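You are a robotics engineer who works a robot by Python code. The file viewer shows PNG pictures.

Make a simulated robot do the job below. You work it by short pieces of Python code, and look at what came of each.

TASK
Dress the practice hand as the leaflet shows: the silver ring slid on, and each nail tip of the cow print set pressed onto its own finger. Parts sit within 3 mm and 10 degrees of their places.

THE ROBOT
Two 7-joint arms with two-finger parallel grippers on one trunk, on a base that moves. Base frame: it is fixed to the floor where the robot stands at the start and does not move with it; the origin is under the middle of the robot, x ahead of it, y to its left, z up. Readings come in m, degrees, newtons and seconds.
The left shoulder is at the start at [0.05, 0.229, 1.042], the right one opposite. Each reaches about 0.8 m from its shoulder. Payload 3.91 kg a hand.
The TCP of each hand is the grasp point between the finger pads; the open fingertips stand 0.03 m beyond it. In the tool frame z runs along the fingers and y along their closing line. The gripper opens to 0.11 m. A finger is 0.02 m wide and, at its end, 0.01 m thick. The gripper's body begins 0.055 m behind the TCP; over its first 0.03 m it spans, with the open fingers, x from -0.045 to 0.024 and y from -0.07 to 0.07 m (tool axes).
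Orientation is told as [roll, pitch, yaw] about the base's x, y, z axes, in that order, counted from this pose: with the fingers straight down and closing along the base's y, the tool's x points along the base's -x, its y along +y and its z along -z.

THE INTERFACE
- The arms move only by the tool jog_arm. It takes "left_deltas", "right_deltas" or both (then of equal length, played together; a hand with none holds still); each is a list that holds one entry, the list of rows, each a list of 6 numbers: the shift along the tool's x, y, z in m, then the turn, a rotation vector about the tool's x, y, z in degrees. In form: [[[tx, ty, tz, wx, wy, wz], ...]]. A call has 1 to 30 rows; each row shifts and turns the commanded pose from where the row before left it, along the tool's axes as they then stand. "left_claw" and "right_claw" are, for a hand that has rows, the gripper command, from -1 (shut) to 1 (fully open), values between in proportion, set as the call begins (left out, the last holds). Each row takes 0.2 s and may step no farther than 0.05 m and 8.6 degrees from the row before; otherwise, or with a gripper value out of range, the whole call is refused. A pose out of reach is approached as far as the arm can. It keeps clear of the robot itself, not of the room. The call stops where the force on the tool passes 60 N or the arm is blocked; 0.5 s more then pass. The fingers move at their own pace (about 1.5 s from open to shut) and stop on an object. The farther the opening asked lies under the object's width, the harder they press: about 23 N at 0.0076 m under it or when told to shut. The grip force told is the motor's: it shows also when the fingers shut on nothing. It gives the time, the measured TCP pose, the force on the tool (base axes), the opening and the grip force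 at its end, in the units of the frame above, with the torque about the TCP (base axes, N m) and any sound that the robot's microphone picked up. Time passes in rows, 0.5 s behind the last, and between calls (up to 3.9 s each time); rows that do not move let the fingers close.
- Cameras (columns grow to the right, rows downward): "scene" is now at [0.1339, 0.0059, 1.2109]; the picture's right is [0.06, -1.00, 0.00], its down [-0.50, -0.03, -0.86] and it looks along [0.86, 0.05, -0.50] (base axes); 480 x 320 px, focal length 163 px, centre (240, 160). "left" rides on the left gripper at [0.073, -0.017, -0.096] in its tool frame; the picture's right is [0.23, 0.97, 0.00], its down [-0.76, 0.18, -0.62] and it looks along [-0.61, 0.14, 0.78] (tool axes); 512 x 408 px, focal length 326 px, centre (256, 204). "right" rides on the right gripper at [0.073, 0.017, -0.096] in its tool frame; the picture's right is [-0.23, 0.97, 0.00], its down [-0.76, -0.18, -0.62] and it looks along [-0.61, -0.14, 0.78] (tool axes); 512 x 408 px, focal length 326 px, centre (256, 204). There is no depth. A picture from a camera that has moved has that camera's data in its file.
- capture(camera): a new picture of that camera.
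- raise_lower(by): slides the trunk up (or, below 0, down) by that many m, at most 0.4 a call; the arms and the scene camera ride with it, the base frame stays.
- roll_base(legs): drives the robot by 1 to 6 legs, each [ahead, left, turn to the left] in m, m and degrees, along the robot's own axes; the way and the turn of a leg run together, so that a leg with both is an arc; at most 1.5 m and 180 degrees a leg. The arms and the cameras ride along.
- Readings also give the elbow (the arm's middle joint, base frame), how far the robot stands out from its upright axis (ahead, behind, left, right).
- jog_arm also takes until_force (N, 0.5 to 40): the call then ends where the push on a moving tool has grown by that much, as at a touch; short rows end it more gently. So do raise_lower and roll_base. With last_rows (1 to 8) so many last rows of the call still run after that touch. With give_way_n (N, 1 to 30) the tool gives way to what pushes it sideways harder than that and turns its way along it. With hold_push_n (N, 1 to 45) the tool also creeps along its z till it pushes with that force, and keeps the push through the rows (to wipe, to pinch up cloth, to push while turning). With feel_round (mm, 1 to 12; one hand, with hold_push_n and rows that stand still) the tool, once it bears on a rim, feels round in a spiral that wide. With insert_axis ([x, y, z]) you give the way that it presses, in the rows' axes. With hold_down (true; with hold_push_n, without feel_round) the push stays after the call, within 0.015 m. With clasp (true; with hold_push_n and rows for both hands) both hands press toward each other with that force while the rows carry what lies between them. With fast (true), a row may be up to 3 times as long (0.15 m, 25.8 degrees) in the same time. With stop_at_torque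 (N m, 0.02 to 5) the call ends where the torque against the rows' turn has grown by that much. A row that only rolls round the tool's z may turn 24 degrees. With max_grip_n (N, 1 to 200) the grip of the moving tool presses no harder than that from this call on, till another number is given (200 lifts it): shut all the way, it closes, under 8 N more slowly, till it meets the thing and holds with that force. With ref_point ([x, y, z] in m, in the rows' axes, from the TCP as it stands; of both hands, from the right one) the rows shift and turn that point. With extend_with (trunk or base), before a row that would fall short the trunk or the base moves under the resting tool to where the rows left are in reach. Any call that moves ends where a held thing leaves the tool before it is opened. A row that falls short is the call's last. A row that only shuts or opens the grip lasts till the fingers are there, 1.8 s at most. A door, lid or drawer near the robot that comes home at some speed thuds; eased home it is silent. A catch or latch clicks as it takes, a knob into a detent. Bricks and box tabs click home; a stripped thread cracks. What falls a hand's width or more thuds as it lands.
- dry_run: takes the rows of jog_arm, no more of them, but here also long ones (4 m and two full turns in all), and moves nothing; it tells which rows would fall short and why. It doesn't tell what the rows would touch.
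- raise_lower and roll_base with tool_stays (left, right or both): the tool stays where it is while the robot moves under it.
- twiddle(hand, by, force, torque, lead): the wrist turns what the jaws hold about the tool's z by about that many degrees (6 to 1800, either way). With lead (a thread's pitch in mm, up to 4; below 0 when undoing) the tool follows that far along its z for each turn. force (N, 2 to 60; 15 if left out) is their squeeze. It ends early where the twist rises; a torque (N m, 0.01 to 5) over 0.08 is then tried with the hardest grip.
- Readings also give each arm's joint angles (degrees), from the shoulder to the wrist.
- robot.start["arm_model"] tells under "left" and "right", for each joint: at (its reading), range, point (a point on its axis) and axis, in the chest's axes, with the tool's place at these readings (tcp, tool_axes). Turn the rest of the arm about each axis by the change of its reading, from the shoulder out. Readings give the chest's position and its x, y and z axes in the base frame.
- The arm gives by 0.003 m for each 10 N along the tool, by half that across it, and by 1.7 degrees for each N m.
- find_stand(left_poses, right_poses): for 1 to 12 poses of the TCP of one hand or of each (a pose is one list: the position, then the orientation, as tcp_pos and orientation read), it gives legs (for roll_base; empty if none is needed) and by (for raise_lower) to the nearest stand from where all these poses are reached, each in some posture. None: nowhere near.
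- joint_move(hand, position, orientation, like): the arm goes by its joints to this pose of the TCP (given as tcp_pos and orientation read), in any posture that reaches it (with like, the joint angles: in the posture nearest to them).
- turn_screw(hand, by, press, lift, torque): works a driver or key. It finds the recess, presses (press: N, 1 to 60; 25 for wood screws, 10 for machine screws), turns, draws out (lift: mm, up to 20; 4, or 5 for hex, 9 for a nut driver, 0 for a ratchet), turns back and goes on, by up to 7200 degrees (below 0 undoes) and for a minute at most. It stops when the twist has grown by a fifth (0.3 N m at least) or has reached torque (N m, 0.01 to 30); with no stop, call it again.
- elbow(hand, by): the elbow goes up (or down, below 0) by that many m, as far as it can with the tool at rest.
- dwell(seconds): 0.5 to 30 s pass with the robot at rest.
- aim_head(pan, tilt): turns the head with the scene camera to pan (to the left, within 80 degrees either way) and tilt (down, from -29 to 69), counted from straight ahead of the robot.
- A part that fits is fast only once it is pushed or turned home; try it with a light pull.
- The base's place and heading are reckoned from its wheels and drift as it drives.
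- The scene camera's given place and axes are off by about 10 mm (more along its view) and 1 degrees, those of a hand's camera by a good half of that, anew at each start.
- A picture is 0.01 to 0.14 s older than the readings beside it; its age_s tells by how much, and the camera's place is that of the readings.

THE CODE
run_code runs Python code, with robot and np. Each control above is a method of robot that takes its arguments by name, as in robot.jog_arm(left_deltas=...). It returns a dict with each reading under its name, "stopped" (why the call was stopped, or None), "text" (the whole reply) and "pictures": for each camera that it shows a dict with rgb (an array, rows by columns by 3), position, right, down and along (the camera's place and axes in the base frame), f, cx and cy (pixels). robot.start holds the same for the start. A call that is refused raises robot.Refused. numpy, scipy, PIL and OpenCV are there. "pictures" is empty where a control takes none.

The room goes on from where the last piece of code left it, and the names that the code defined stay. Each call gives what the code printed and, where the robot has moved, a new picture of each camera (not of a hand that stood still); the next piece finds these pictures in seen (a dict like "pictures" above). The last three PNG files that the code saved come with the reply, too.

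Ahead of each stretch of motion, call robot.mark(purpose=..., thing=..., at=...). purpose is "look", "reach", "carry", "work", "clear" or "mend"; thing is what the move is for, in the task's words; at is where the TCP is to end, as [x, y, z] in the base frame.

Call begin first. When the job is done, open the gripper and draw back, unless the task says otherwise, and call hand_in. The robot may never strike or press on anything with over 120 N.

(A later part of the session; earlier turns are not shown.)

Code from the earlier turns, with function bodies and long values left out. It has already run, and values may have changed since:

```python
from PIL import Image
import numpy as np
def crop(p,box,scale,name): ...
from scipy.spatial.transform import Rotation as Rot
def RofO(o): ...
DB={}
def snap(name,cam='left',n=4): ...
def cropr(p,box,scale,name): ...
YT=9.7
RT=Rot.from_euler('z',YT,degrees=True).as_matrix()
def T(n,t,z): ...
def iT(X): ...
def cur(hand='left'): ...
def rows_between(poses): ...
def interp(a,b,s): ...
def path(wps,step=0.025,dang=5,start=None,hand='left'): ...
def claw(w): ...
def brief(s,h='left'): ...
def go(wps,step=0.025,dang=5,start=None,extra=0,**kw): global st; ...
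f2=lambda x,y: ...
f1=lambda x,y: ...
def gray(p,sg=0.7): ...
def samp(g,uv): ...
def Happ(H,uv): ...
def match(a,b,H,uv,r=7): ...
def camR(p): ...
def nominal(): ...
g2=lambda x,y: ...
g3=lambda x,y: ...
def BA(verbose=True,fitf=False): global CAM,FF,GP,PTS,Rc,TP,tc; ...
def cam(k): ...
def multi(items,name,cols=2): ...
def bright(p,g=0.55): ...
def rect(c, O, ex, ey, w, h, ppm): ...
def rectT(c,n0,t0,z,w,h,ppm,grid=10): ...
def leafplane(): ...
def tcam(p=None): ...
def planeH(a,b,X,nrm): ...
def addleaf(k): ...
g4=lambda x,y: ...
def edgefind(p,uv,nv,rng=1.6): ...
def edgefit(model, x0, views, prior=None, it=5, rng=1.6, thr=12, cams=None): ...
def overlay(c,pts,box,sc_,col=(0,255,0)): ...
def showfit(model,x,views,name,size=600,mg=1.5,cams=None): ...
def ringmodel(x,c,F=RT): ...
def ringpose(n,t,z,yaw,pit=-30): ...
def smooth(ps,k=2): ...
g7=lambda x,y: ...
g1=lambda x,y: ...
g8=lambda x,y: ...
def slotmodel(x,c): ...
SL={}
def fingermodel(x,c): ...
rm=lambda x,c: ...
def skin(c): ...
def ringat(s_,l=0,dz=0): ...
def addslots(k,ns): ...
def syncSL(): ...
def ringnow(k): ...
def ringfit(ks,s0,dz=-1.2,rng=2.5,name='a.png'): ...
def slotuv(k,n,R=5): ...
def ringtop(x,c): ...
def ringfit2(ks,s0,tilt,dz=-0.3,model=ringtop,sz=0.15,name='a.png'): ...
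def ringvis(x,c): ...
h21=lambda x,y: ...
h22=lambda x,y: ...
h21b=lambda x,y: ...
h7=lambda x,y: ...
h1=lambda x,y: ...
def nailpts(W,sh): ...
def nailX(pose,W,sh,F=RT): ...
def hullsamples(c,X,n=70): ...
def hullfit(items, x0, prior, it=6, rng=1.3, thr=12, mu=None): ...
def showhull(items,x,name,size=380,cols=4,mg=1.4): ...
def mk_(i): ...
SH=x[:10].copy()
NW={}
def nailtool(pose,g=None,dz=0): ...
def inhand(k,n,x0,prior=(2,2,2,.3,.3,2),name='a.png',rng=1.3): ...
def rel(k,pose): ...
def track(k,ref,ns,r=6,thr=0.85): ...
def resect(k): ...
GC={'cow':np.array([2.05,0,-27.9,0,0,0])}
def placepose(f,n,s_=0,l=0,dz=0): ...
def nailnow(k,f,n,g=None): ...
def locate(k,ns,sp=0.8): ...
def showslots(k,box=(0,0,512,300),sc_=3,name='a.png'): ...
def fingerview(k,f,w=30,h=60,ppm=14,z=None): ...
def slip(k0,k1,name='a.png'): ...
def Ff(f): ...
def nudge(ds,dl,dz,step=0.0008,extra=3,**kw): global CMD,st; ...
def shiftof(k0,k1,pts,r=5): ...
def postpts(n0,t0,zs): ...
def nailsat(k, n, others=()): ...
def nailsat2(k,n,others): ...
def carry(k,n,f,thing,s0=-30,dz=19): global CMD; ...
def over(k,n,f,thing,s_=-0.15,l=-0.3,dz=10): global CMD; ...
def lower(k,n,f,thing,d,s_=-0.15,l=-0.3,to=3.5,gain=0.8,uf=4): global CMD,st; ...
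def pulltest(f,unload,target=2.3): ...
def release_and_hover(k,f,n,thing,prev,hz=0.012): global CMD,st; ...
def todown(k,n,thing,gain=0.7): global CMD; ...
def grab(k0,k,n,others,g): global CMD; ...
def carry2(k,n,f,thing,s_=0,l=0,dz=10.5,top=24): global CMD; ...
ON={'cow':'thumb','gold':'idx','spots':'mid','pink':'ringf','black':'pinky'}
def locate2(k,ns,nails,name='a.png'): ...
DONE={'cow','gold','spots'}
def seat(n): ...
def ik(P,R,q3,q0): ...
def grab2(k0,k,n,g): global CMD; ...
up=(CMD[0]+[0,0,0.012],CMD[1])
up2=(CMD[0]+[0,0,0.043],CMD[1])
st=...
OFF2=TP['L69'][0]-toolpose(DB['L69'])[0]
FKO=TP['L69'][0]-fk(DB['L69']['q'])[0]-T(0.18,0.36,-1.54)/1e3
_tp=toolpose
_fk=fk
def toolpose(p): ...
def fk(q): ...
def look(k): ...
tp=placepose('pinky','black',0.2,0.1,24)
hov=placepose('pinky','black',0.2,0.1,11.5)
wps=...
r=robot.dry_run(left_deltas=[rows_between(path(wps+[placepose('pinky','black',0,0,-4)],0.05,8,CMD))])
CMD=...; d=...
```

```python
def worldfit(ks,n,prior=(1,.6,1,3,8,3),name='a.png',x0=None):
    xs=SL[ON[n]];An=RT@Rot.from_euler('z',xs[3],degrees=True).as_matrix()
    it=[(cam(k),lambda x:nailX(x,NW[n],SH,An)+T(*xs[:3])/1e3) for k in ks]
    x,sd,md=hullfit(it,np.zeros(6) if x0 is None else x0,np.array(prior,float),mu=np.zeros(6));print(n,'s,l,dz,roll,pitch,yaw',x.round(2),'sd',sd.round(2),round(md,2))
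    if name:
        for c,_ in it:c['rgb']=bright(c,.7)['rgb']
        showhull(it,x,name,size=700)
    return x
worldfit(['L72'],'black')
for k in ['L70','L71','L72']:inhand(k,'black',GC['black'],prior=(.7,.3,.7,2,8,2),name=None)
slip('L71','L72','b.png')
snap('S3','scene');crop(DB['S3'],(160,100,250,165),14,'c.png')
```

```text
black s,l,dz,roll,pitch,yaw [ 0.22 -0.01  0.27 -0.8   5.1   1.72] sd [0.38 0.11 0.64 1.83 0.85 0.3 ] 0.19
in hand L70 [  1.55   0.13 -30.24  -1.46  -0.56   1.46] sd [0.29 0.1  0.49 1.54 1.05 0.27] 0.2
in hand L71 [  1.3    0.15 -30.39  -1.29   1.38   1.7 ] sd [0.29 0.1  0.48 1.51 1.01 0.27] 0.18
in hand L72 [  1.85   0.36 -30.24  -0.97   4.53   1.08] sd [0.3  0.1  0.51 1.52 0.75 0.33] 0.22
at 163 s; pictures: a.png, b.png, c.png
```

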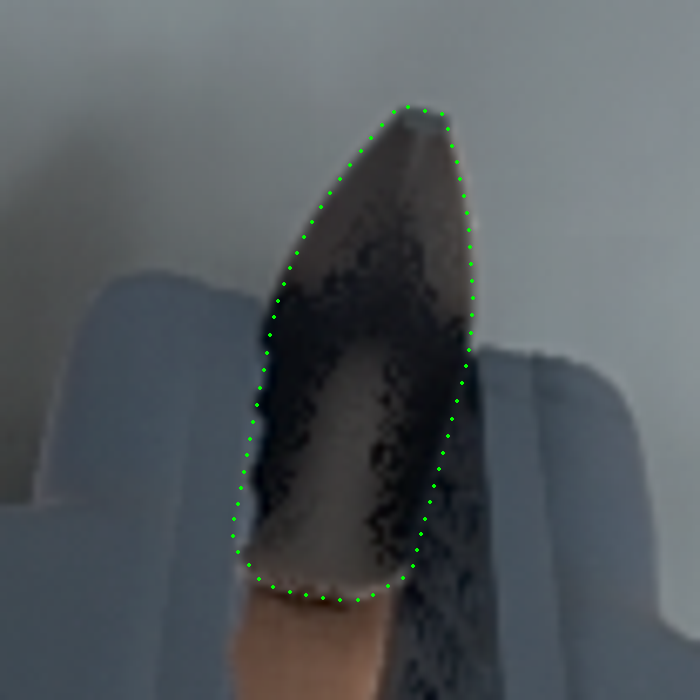

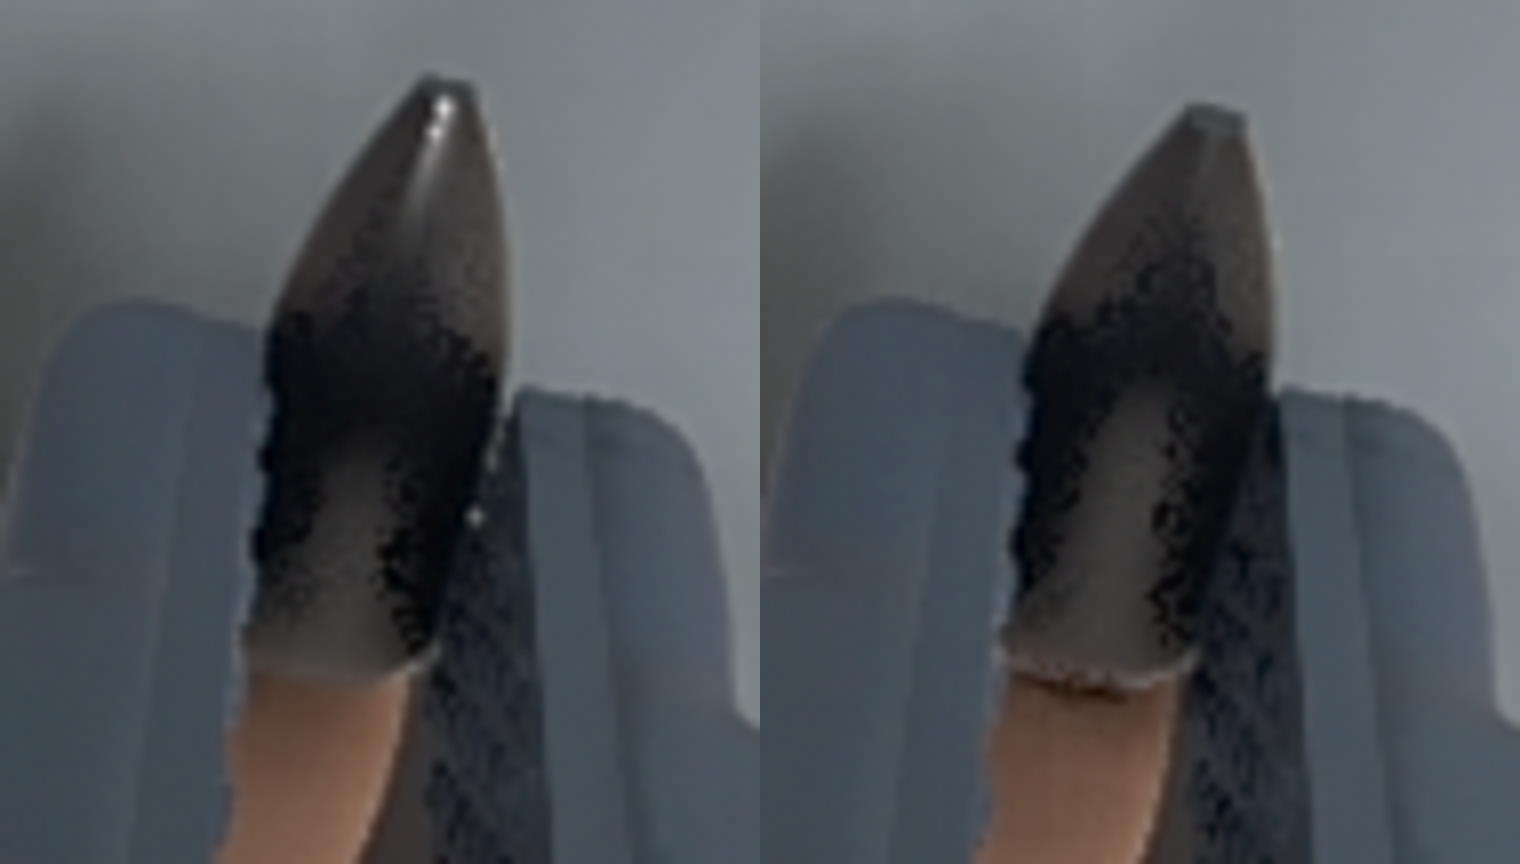

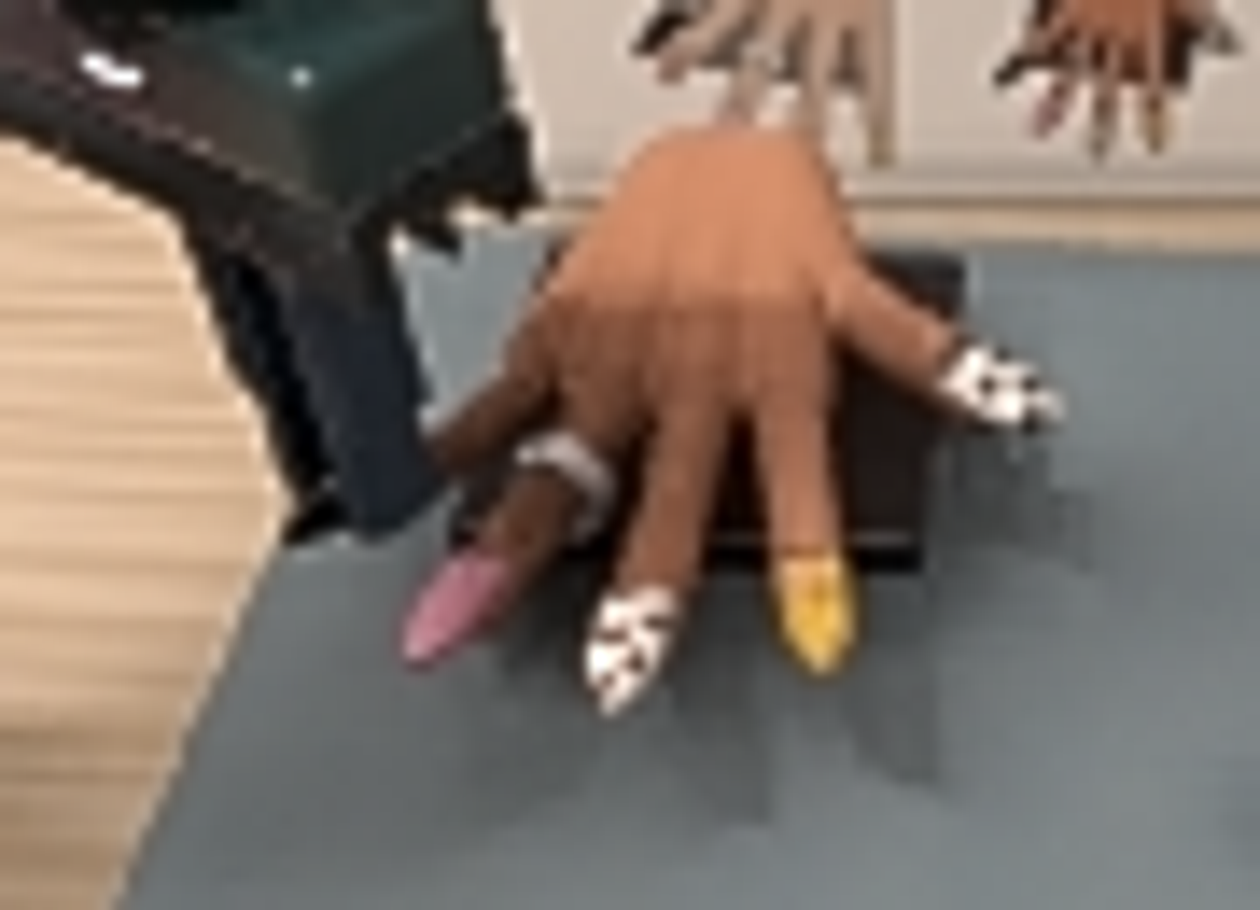

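```python
nudge(0,0,3.2,step=0.002,extra=3);F=Ff('pinky')
look('L73');locate2('L73',[],['pink','spots'],None);d=nailnow('L73','pinky','black');worldfit(['L73'],'black',name=None)
st=robot.jog_arm(left_deltas=[[[0]*6]],left_claw=claw(0.018));brief(st)
look('L74');locate2('L74',[],['pink','spots'],None);d=nailnow('L74','pinky','black');worldfit(['L74'],'black')
slip('L73','L74','b.png')
```

```text
t 164.2 stopped None pos [0.6894, 0.1978, 0.8877] ori [0.0, -0.1, -23.5] F [1.4, -2.2, 1.2] M [-0.08, -0.06, 0.0] open 0.0118 gf 18.3 q [105.1, 39.1, -104.6, 92.5, -78.5, 84.5, -161.2] chest [0.2251, -0.0671, 1.0416]
   left_mean force : [0.17, -1.74, 2.1]
   right_mean force : [-0.11, -0.21, -0.13]
   left joints allow a turn about the tool's z of : [10.0, -340.0]
F (s,l,z) [ 0.85 -1.53  2.1 ]
locate2 L73 [-0.75 -0.29 -0.59] [-0.01  0.02  0.06] [] vs fk [-0.5   0.38 -2.2 ]
nail vs slot (s,l,dz) [ 0.64 -0.4  -1.13] deg [-0.04 -0.08 -0.1 ]
black s,l,dz,roll,pitch,yaw [0.15 0.22 0.3  1.29 5.37 2.2 ] sd [0.37 0.1  0.62 1.84 0.82 0.31] 0.19
t 164.9 stopped None pos [0.6869, 0.1987, 0.8865] ori [-0.1, -0.1, -23.6] F [-0.1, -0.7, 0.6] M [0.0, 0.0, 0.01] open 0.0181 gf 0.0 q [105.0, 39.2, -104.6, 92.6, -78.6, 84.5, -161.2] chest [0.2251, -0.0669, 1.0416]
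   left_mean force : [0.07, -0.86, 0.86]
   right_mean force : [-0.02, -0.23, 0.22]
   left joints allow a turn about the tool's z of : [10.0, -340.0]
locate2 L74 [-0.21 -0.1  -0.92] [-0.    0.01  0.1 ] [] vs fk [-0.29  0.97 -2.24]
nail vs slot (s,l,dz) [-0.18  0.46 -2.04] deg [-0.1  -0.03 -0.09]
black s,l,dz,roll,pitch,yaw [-0.84 -0.86  1.7  -2.96  4.03 -0.24] sd [0.34 0.07 0.56 1.8  0.88 0.25] 0.25
at 165 s; pictures: scene, left, a.png, b.png
```

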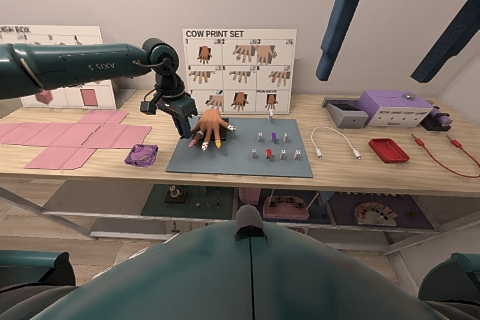

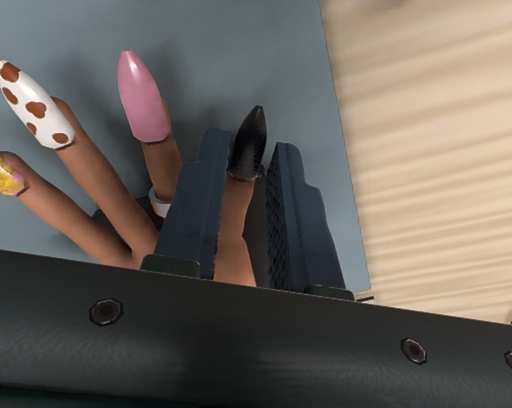

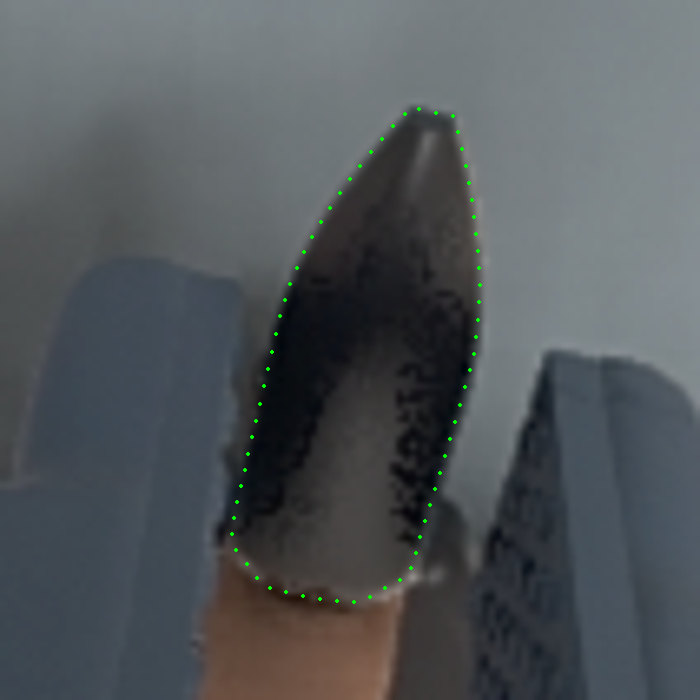

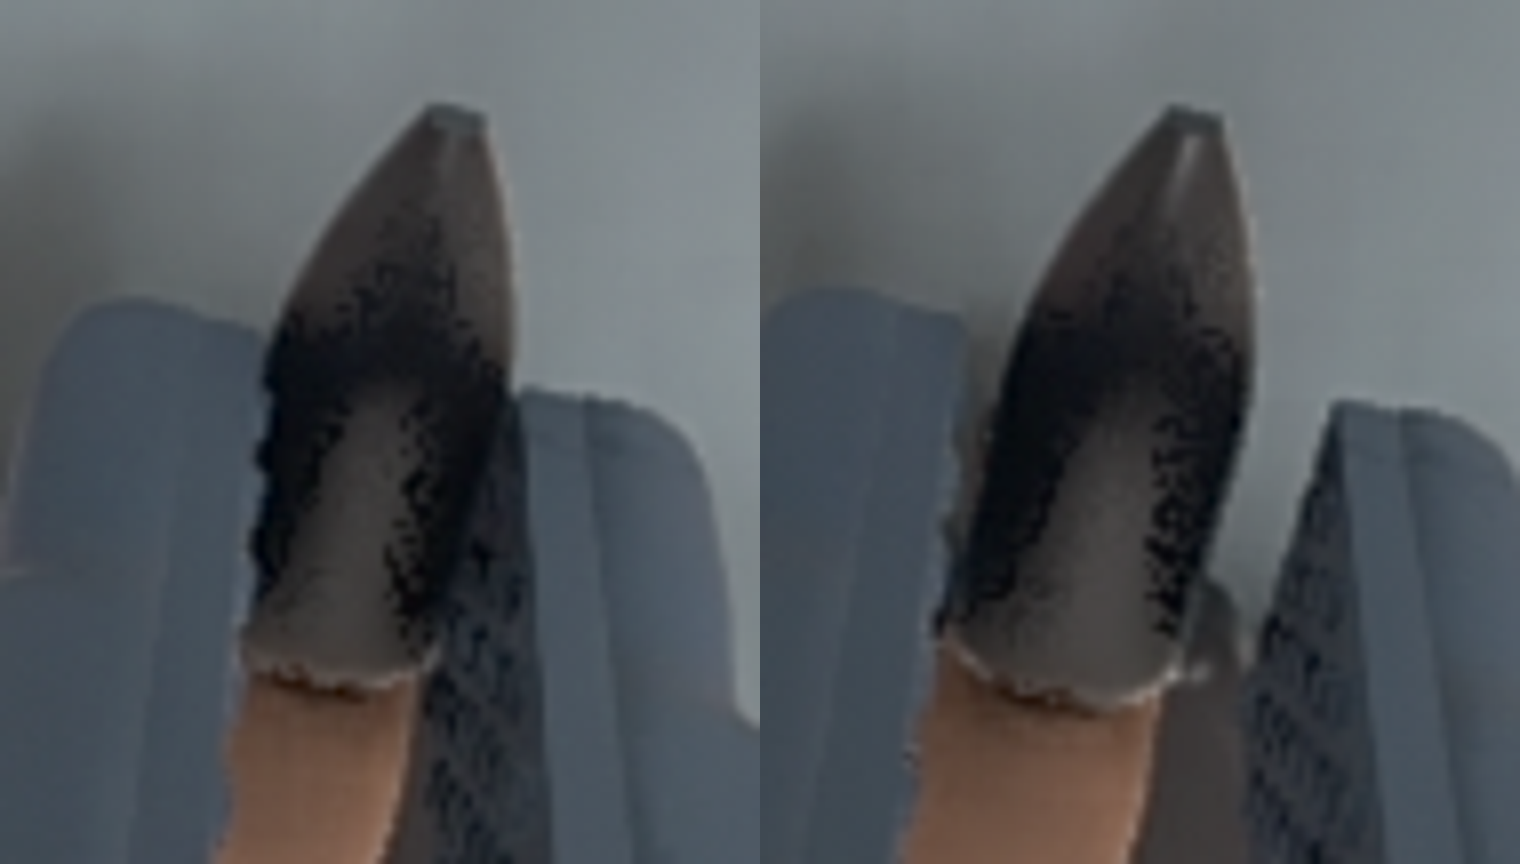

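```python
look('L75');locate2('L75',[],['pink','spots'],None);d=nailnow('L75','pinky','black')
worldfit(['L75'],'black',name=None)
worldfit(['L75'],'black',prior=(.3,.3,.5,2,8,2),name=None)
showhull([(dict(cam('L75'),rgb=bright(DB['L75'],.7)['rgb']),lambda x:nailX(np.r_[SL['pinky'][:3],0,0,SL['pinky'][3]],NW['black'],SH))],0,'a.png',size=800)
slip('L74','L75','b.png')
Image.fromarray(np.hstack([fingerview(k,'pinky',w=30,h=100,ppm=10,z=-3.8) for k in('L75','L70','L20')])).save('c.png')
```

```text
locate2 L75 [-0.2  -0.09 -0.9 ] [-0.    0.01  0.1 ] [] vs fk [-0.29  0.98 -2.22]
nail vs slot (s,l,dz) [-0.18  0.46 -2.02] deg [-0.1  -0.03 -0.1 ]
black s,l,dz,roll,pitch,yaw [-0.78 -0.85  1.63 -2.99  3.83 -0.31] sd [0.34 0.07 0.56 1.8  0.88 0.24] 0.23
black s,l,dz,roll,pitch,yaw [-0.1  -0.72  0.47 -1.58  2.55 -0.39] sd [0.2  0.07 0.33 1.57 0.67 0.23] 0.26
at 165 s; pictures: a.png, b.png, c.png
```

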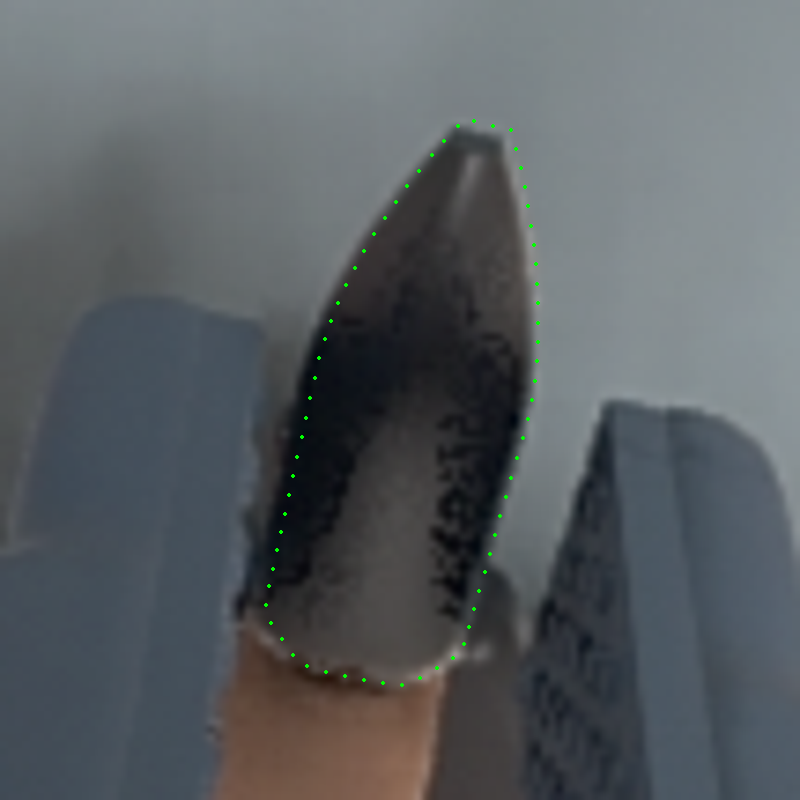

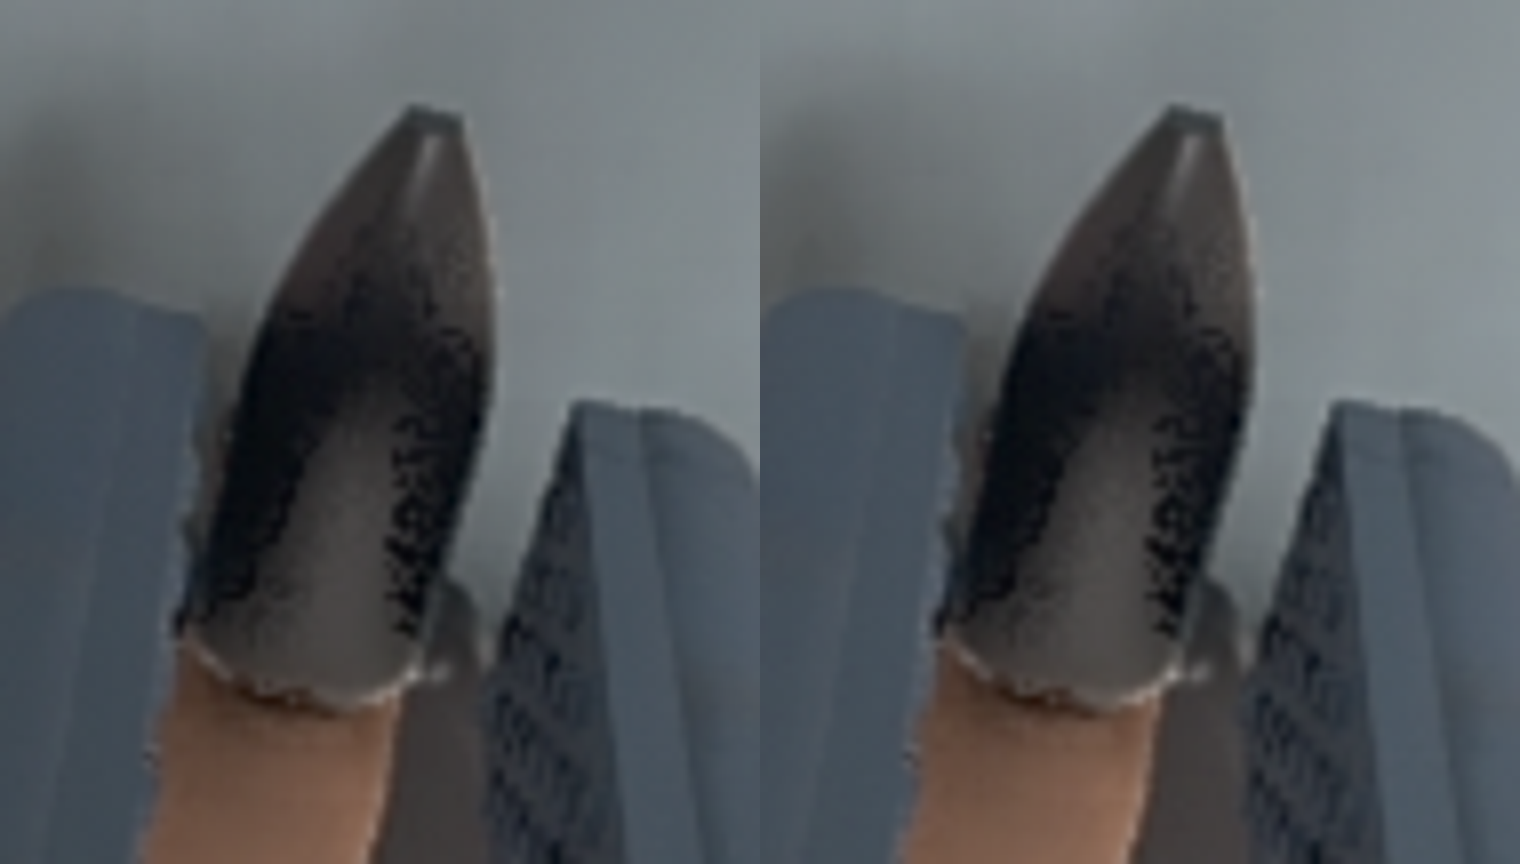

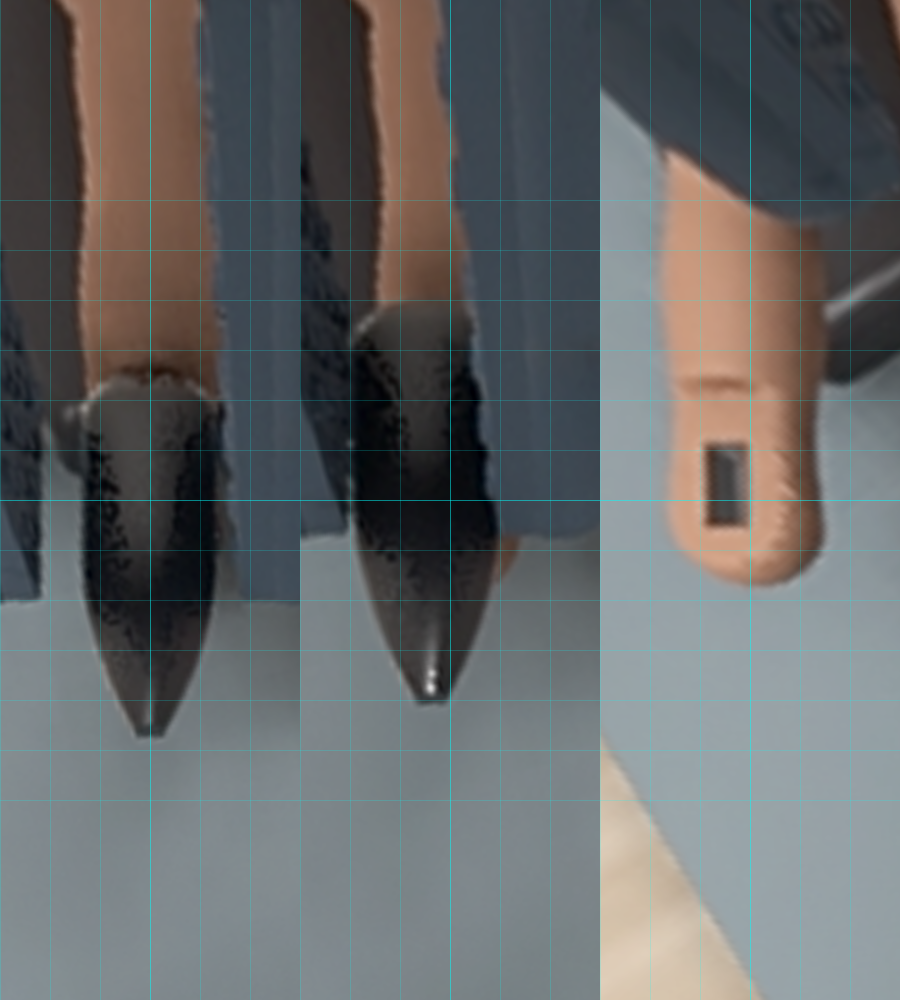

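```python
CMD=TP['L75']
robot.mark(purpose="work",thing="black nail tip",at=list(placepose('pinky','black')[0]-OFF2))
nudge(0,-0.8,1.4,step=0.001,extra=0)
look('L76');locate2('L76',[],['pink','spots'],None);d=nailnow('L76','pinky','black')
g=inhand('L76','black',np.r_[1.9-d[0],-0.7-d[1],-30.9-d[2]+0.4,0,3,0],prior=(.7,1,.4,2,3,2),name=None)
if -1.0<d[2]<0.3 and abs(g[1])<0.8:
    CMD=TP['L76']
    st=robot.jog_arm(left_deltas=[[[0]*6]*3],left_claw=-1,max_grip_n=20);brief(st);F=Ff('pinky')
    nudge(0,float(np.clip(F[1]*.15,-.4,.4)),-5.0,step=0.001,extra=3,until_force=11);Ff('pinky')
    look('L77');locate2('L77',[],['pink','spots'],None);d=nailnow('L77','pinky','black');worldfit(['L77'],'black',prior=(.3,.3,.5,2,8,2),name=None)
    slip('L76','L77')
```

```text
t 165.3 stopped None pos [0.6894, 0.1977, 0.8876] ori [-0.1, -0.1, -23.6] F [-0.5, 0.1, 1.6] M [0.0, 0.02, 0.03] open 0.0181 gf 0.1 q [105.1, 39.1, -104.6, 92.5, -78.5, 84.6, -161.1] chest [0.2251, -0.0668, 1.0416]
   left joints allow a turn about the tool's z of : [10.0, -340.0]
locate2 L76 [-0.42 -0.46 -0.6 ] [-0.01  0.02  0.07] [] vs fk [-0.41  0.08 -1.86]
nail vs slot (s,l,dz) [ 0.56 -0.53 -0.79] deg [-0.11 -0.08 -0.11]
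in hand L76 [  1.06  -0.1  -29.38  -1.16   3.03  -0.03] sd [0.21 0.06 0.34 1.52 0.65 0.22] 0.19
t 166.5 stopped None pos [0.6894, 0.1978, 0.8877] ori [0.0, -0.1, -23.6] F [0.7, 0.4, 0.4] M [0.0, 0.0, 0.02] open 0.0118 gf 17.8 q [105.1, 39.1, -104.5, 92.6, -78.5, 84.6, -161.1] chest [0.2251, -0.0668, 1.0416]
   left_mean force : [0.21, 0.14, -0.19]
   right_mean force : [0.04, -0.15, 0.23]
   left joints allow a turn about the tool's z of : [10.0, -340.0]
F (s,l,z) [ 0.14  0.21 -0.19]
t 168.5 stopped None pos [0.6893, 0.1978, 0.8873] ori [0.2, -0.3, -23.5] F [-0.9, 1.5, 6.4] M [0.02, 0.0, -0.01] open 0.0118 gf 18.2 q [105.0, 39.2, -104.5, 92.7, -78.8, 84.4, -161.0] chest [0.2246, -0.067, 1.0416]
   left_mean force : [-1.3, 0.86, 7.49]
   right_mean force : [0.05, -0.12, -0.11]
   left joints allow a turn about the tool's z of : [10.0, -340.0]
F (s,l,z) [-1.53  0.27  7.49]
locate2 L77 [-1.17 -0.45 -0.45] [-0.02  0.02  0.07] [] vs fk [-0.78  0.39 -1.52]
nail vs slot (s,l,dz) [ 0.49 -0.35 -0.87] deg [ 0.17 -0.25 -0.02]
black s,l,dz,roll,pitch,yaw [0.03 0.15 0.1  0.33 2.1  1.65] sd [0.2  0.1  0.34 1.57 0.67 0.32] 0.17
at 169 s; pictures: scene, left, a.png
```

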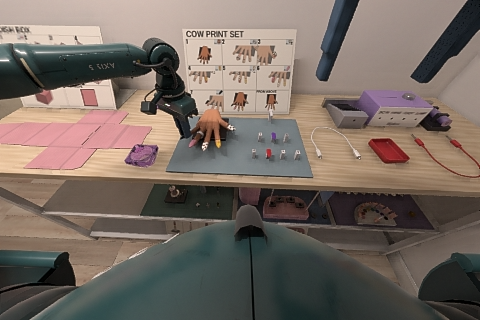

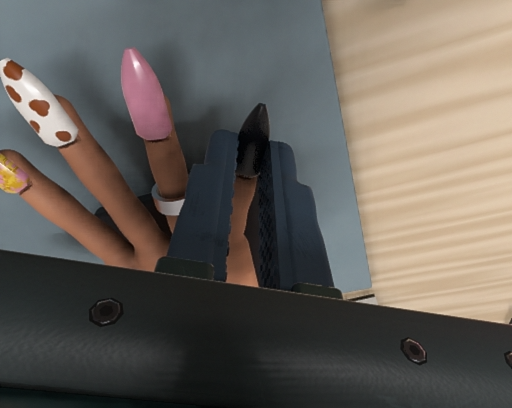

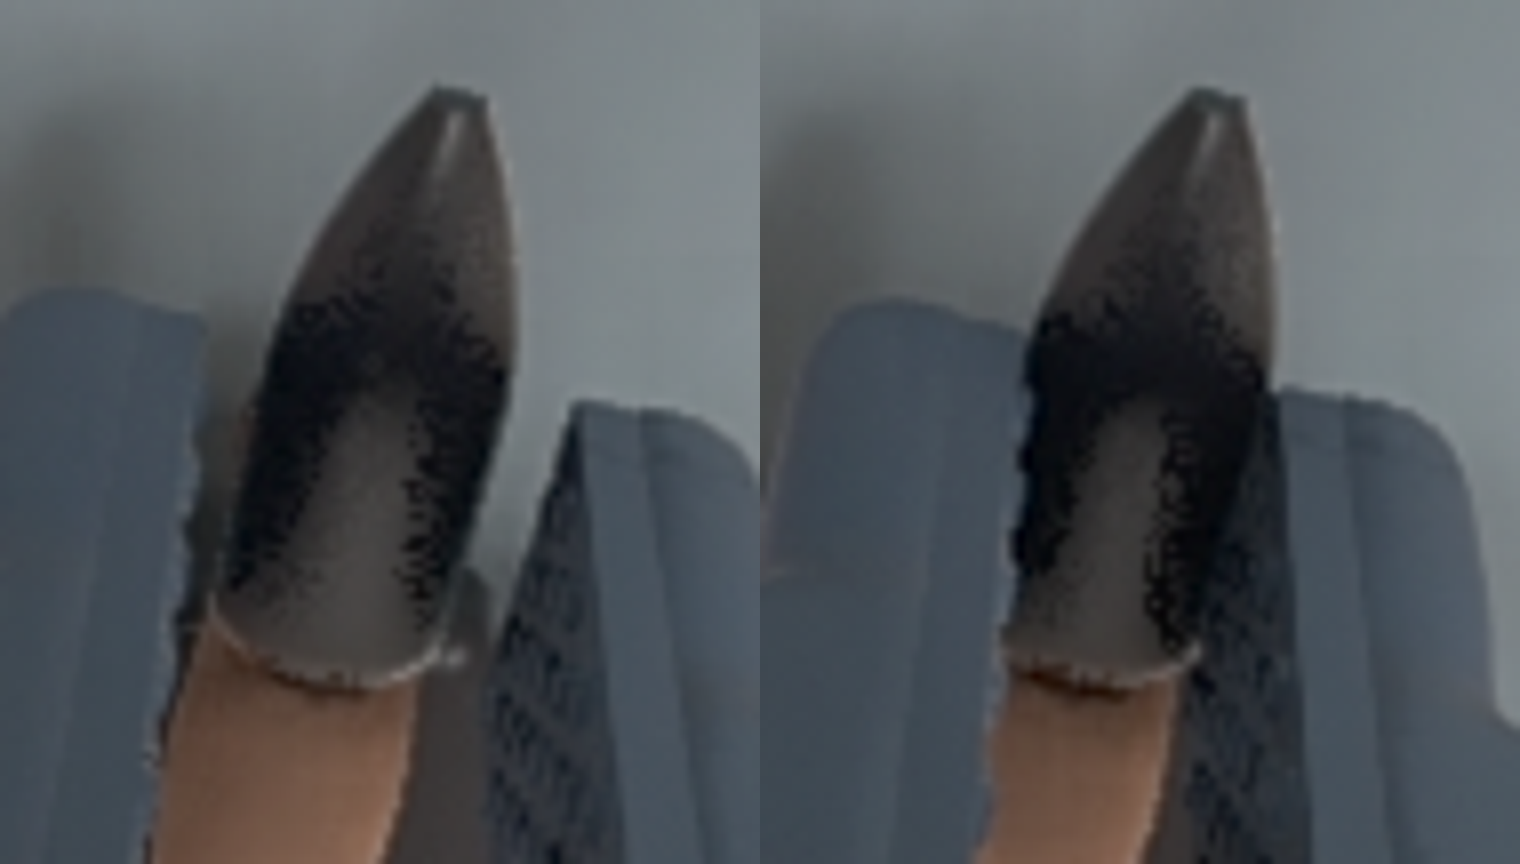

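```python
pulltest('pinky',4.2)
look('L78');locate2('L78',[],['pink','spots'],None);d=nailnow('L78','pinky','black');worldfit(['L78'],'black',prior=(.3,.3,.5,2,8,2),name=None)
slip('L77','L78')
```

```text
t 169.8 stopped None pos [0.6894, 0.1978, 0.8873] ori [0.1, -0.2, -23.5] F [0.3, -0.5, -0.1] M [-0.06, -0.03, 0.01] open 0.0118 gf 17.7 q [105.0, 39.1, -104.4, 92.6, -78.6, 84.6, -161.1] chest [0.2251, -0.0668, 1.0416]
   left_mean force : [0.01, -0.07, 0.24]
   right_mean force : [0.17, -0.04, 0.2]
   left joints allow a turn about the tool's z of : [10.0, -340.0]
F (s,l,z) [ 0.04 -0.06  0.24]
t 170.9 stopped stopped in row 3 (left hand): the force on the tool changed by as much as was asked; the commanded pose now lies on the row's line, as far along as the tool got pos [0.6894, 0.1978, 0.8873] ori [0.1, -0.2, -23.5] F [0.5, 0.0, -0.5] M [0.0, -0.02, -0.01] open 0.0118 gf 17.8 q [105.0, 39.1, -104.4, 92.7, -78.6, 84.6, -161.0] chest [0.2251, -0.0668, 1.0416]
   left joints allow a turn about the tool's z of : [10.0, -340.0]
   stopped in row 3 (left hand) : the force on the tool changed by as much as was asked; the commanded pose now lies on the row's line, as far along as the tool got
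F (s,l,z) [ 0.46  0.2  -0.5 ]
locate2 L78 [-0.29 -0.02 -0.52] [-0.01  0.02  0.05] [] vs fk [ 0.14  1.34 -2.08]
nail vs slot (s,l,dz) [ 0.51 -0.38 -0.9 ] deg [ 0.02 -0.22 -0.07]
black s,l,dz,roll,pitch,yaw [ 0.04  0.16  0.13 -0.18  2.01  1.75] sd [0.2  0.09 0.34 1.51 0.65 0.28] 0.15
at 171 s; pictures: scene, a.png
```

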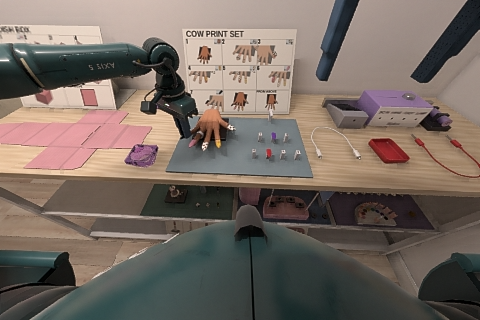

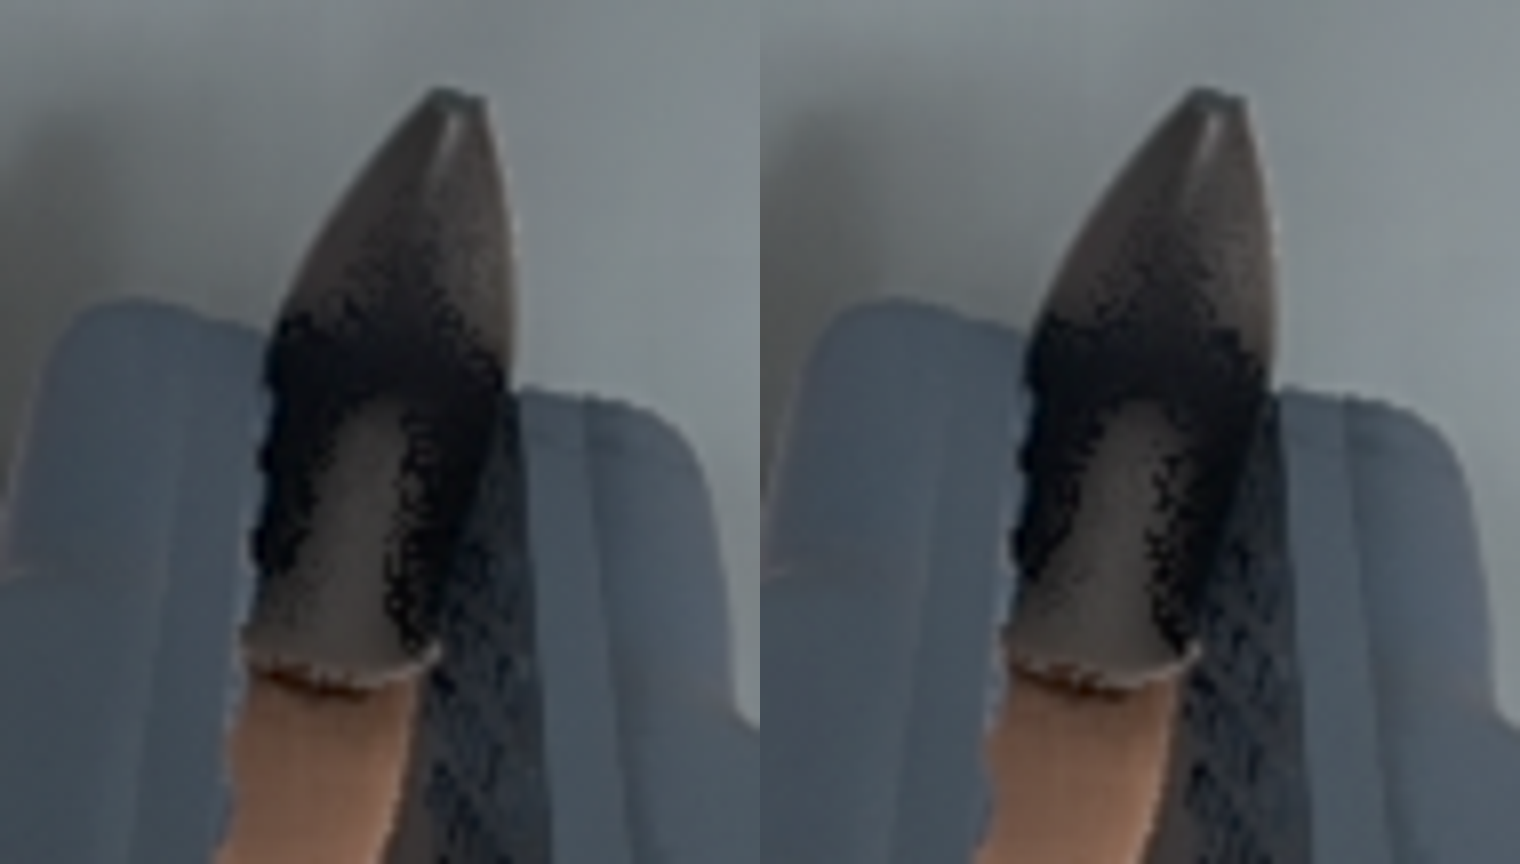

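```python
DONE.add('black')
CMD=TP['L78'];up=(CMD[0]+[0,0,0.018],CMD[1]);new=(T(0.69,0.02,0.95),RofO([0,-8,YT-8]))
robot.mark(purpose="clear",thing="black nail tip",at=list(new[0]-OFF2))
st=robot.jog_arm(left_deltas=[[[0.]*6]*2+rows_between(path([up+(0.006,)],start=CMD))],left_claw=claw(0.02));brief(st)
go([(up[0]+[0,0,0.012],up[1]),new],start=up,step=0.014,dang=4,left_claw=1);CMD=new
look('L79');locate2('L79',[],['pink','spots','gold','cow','black'])
for n in ON:worldfit(['L79'],n,prior=(1,1,.6,2,6,3),name=None)
worldfit(['L75','L76','L79'],'black',name='b.png')
F0=SL['ringf'][:3]+[0,0.05,-4.0]
x79=ringfit2(['L79','L69'],42,0,dz=-0.8,model=ringvis,sz=0.5,name='a.png')
cropr(DB['L79'],(40,0,420,280),4,'c.png')
```

```text
t 172.7 stopped None pos [0.6869, 0.1966, 0.9063] ori [0.1, -0.2, -23.5] F [-0.4, -0.2, 0.3] M [0.02, 0.02, 0.0] open 0.0199 gf 0.1 q [106.5, 39.1, -103.3, 92.4, -77.4, 86.7, -161.1] chest [0.2251, -0.0668, 1.0416]
   left joints allow a turn about the tool's z of : [10.0, -340.0]
t 174.7 stopped None pos [0.6769, 0.1346, 0.9495] ori [0.3, -7.7, 1.4] F [0.1, 0.5, -0.4] M [-0.01, 0.02, -0.01] open 0.1098 gf 0.1 q [112.9, 34.4, -102.0, 99.6, -77.8, 84.1, -124.3] chest [0.225, -0.067, 1.0418]
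   left joints allow a turn about the tool's z of : [50.0, -310.0]
   err mm [ 0.1344 -1.3717 -0.5   ] deg [ 0.289   0.3079 -0.259 ]
locate2 L79 [-0.2  -0.32  0.2 ] [ 0.09 -0.07  0.26] [] vs fk [-0.3   0.56 -1.03]
cow s,l,dz,roll,pitch,yaw [-0.09 -0.77  0.04  8.96 -1.57  1.26] sd [0.18 0.46 0.48 0.55 1.39 1.43] 0.15
gold s,l,dz,roll,pitch,yaw [-0.35  0.19  1.01 -2.19 -1.9   0.55] sd [0.2  0.17 0.47 1.56 1.46 0.55] 0.14
spots s,l,dz,roll,pitch,yaw [ 0.07  0.11  0.48 -0.94 -1.62  0.23] sd [0.18 0.07 0.44 1.46 3.45 0.35] 0.11
pink s,l,dz,roll,pitch,yaw [ 0.06  0.12  0.47  0.41 -1.86 -0.32] sd [0.19 0.15 0.46 1.55 1.55 0.51] 0.11
black s,l,dz,roll,pitch,yaw [ 0.07 -0.34 -0.02  1.94  2.37  0.96] sd [0.19 0.33 0.51 1.08 1.54 1.02] 0.1
black s,l,dz,roll,pitch,yaw [ 0.14 -0.58  0.16  0.72  1.47 -0.21] sd [0.06 0.04 0.09 0.97 0.31 0.15] 0.19
fit [722.23  38.51 851.68 -15.29  -0.67  11.56   9.33   8.08] sd [0.15 0.11 0.22 0.56 0.83 0.01 0.01 0.01] medpx 0.295 [72, 60]
ring s,l,dz [42.43 -0.31 -1.47] top s 42.32
at 175 s; pictures: scene, left, a.png, c.png
```

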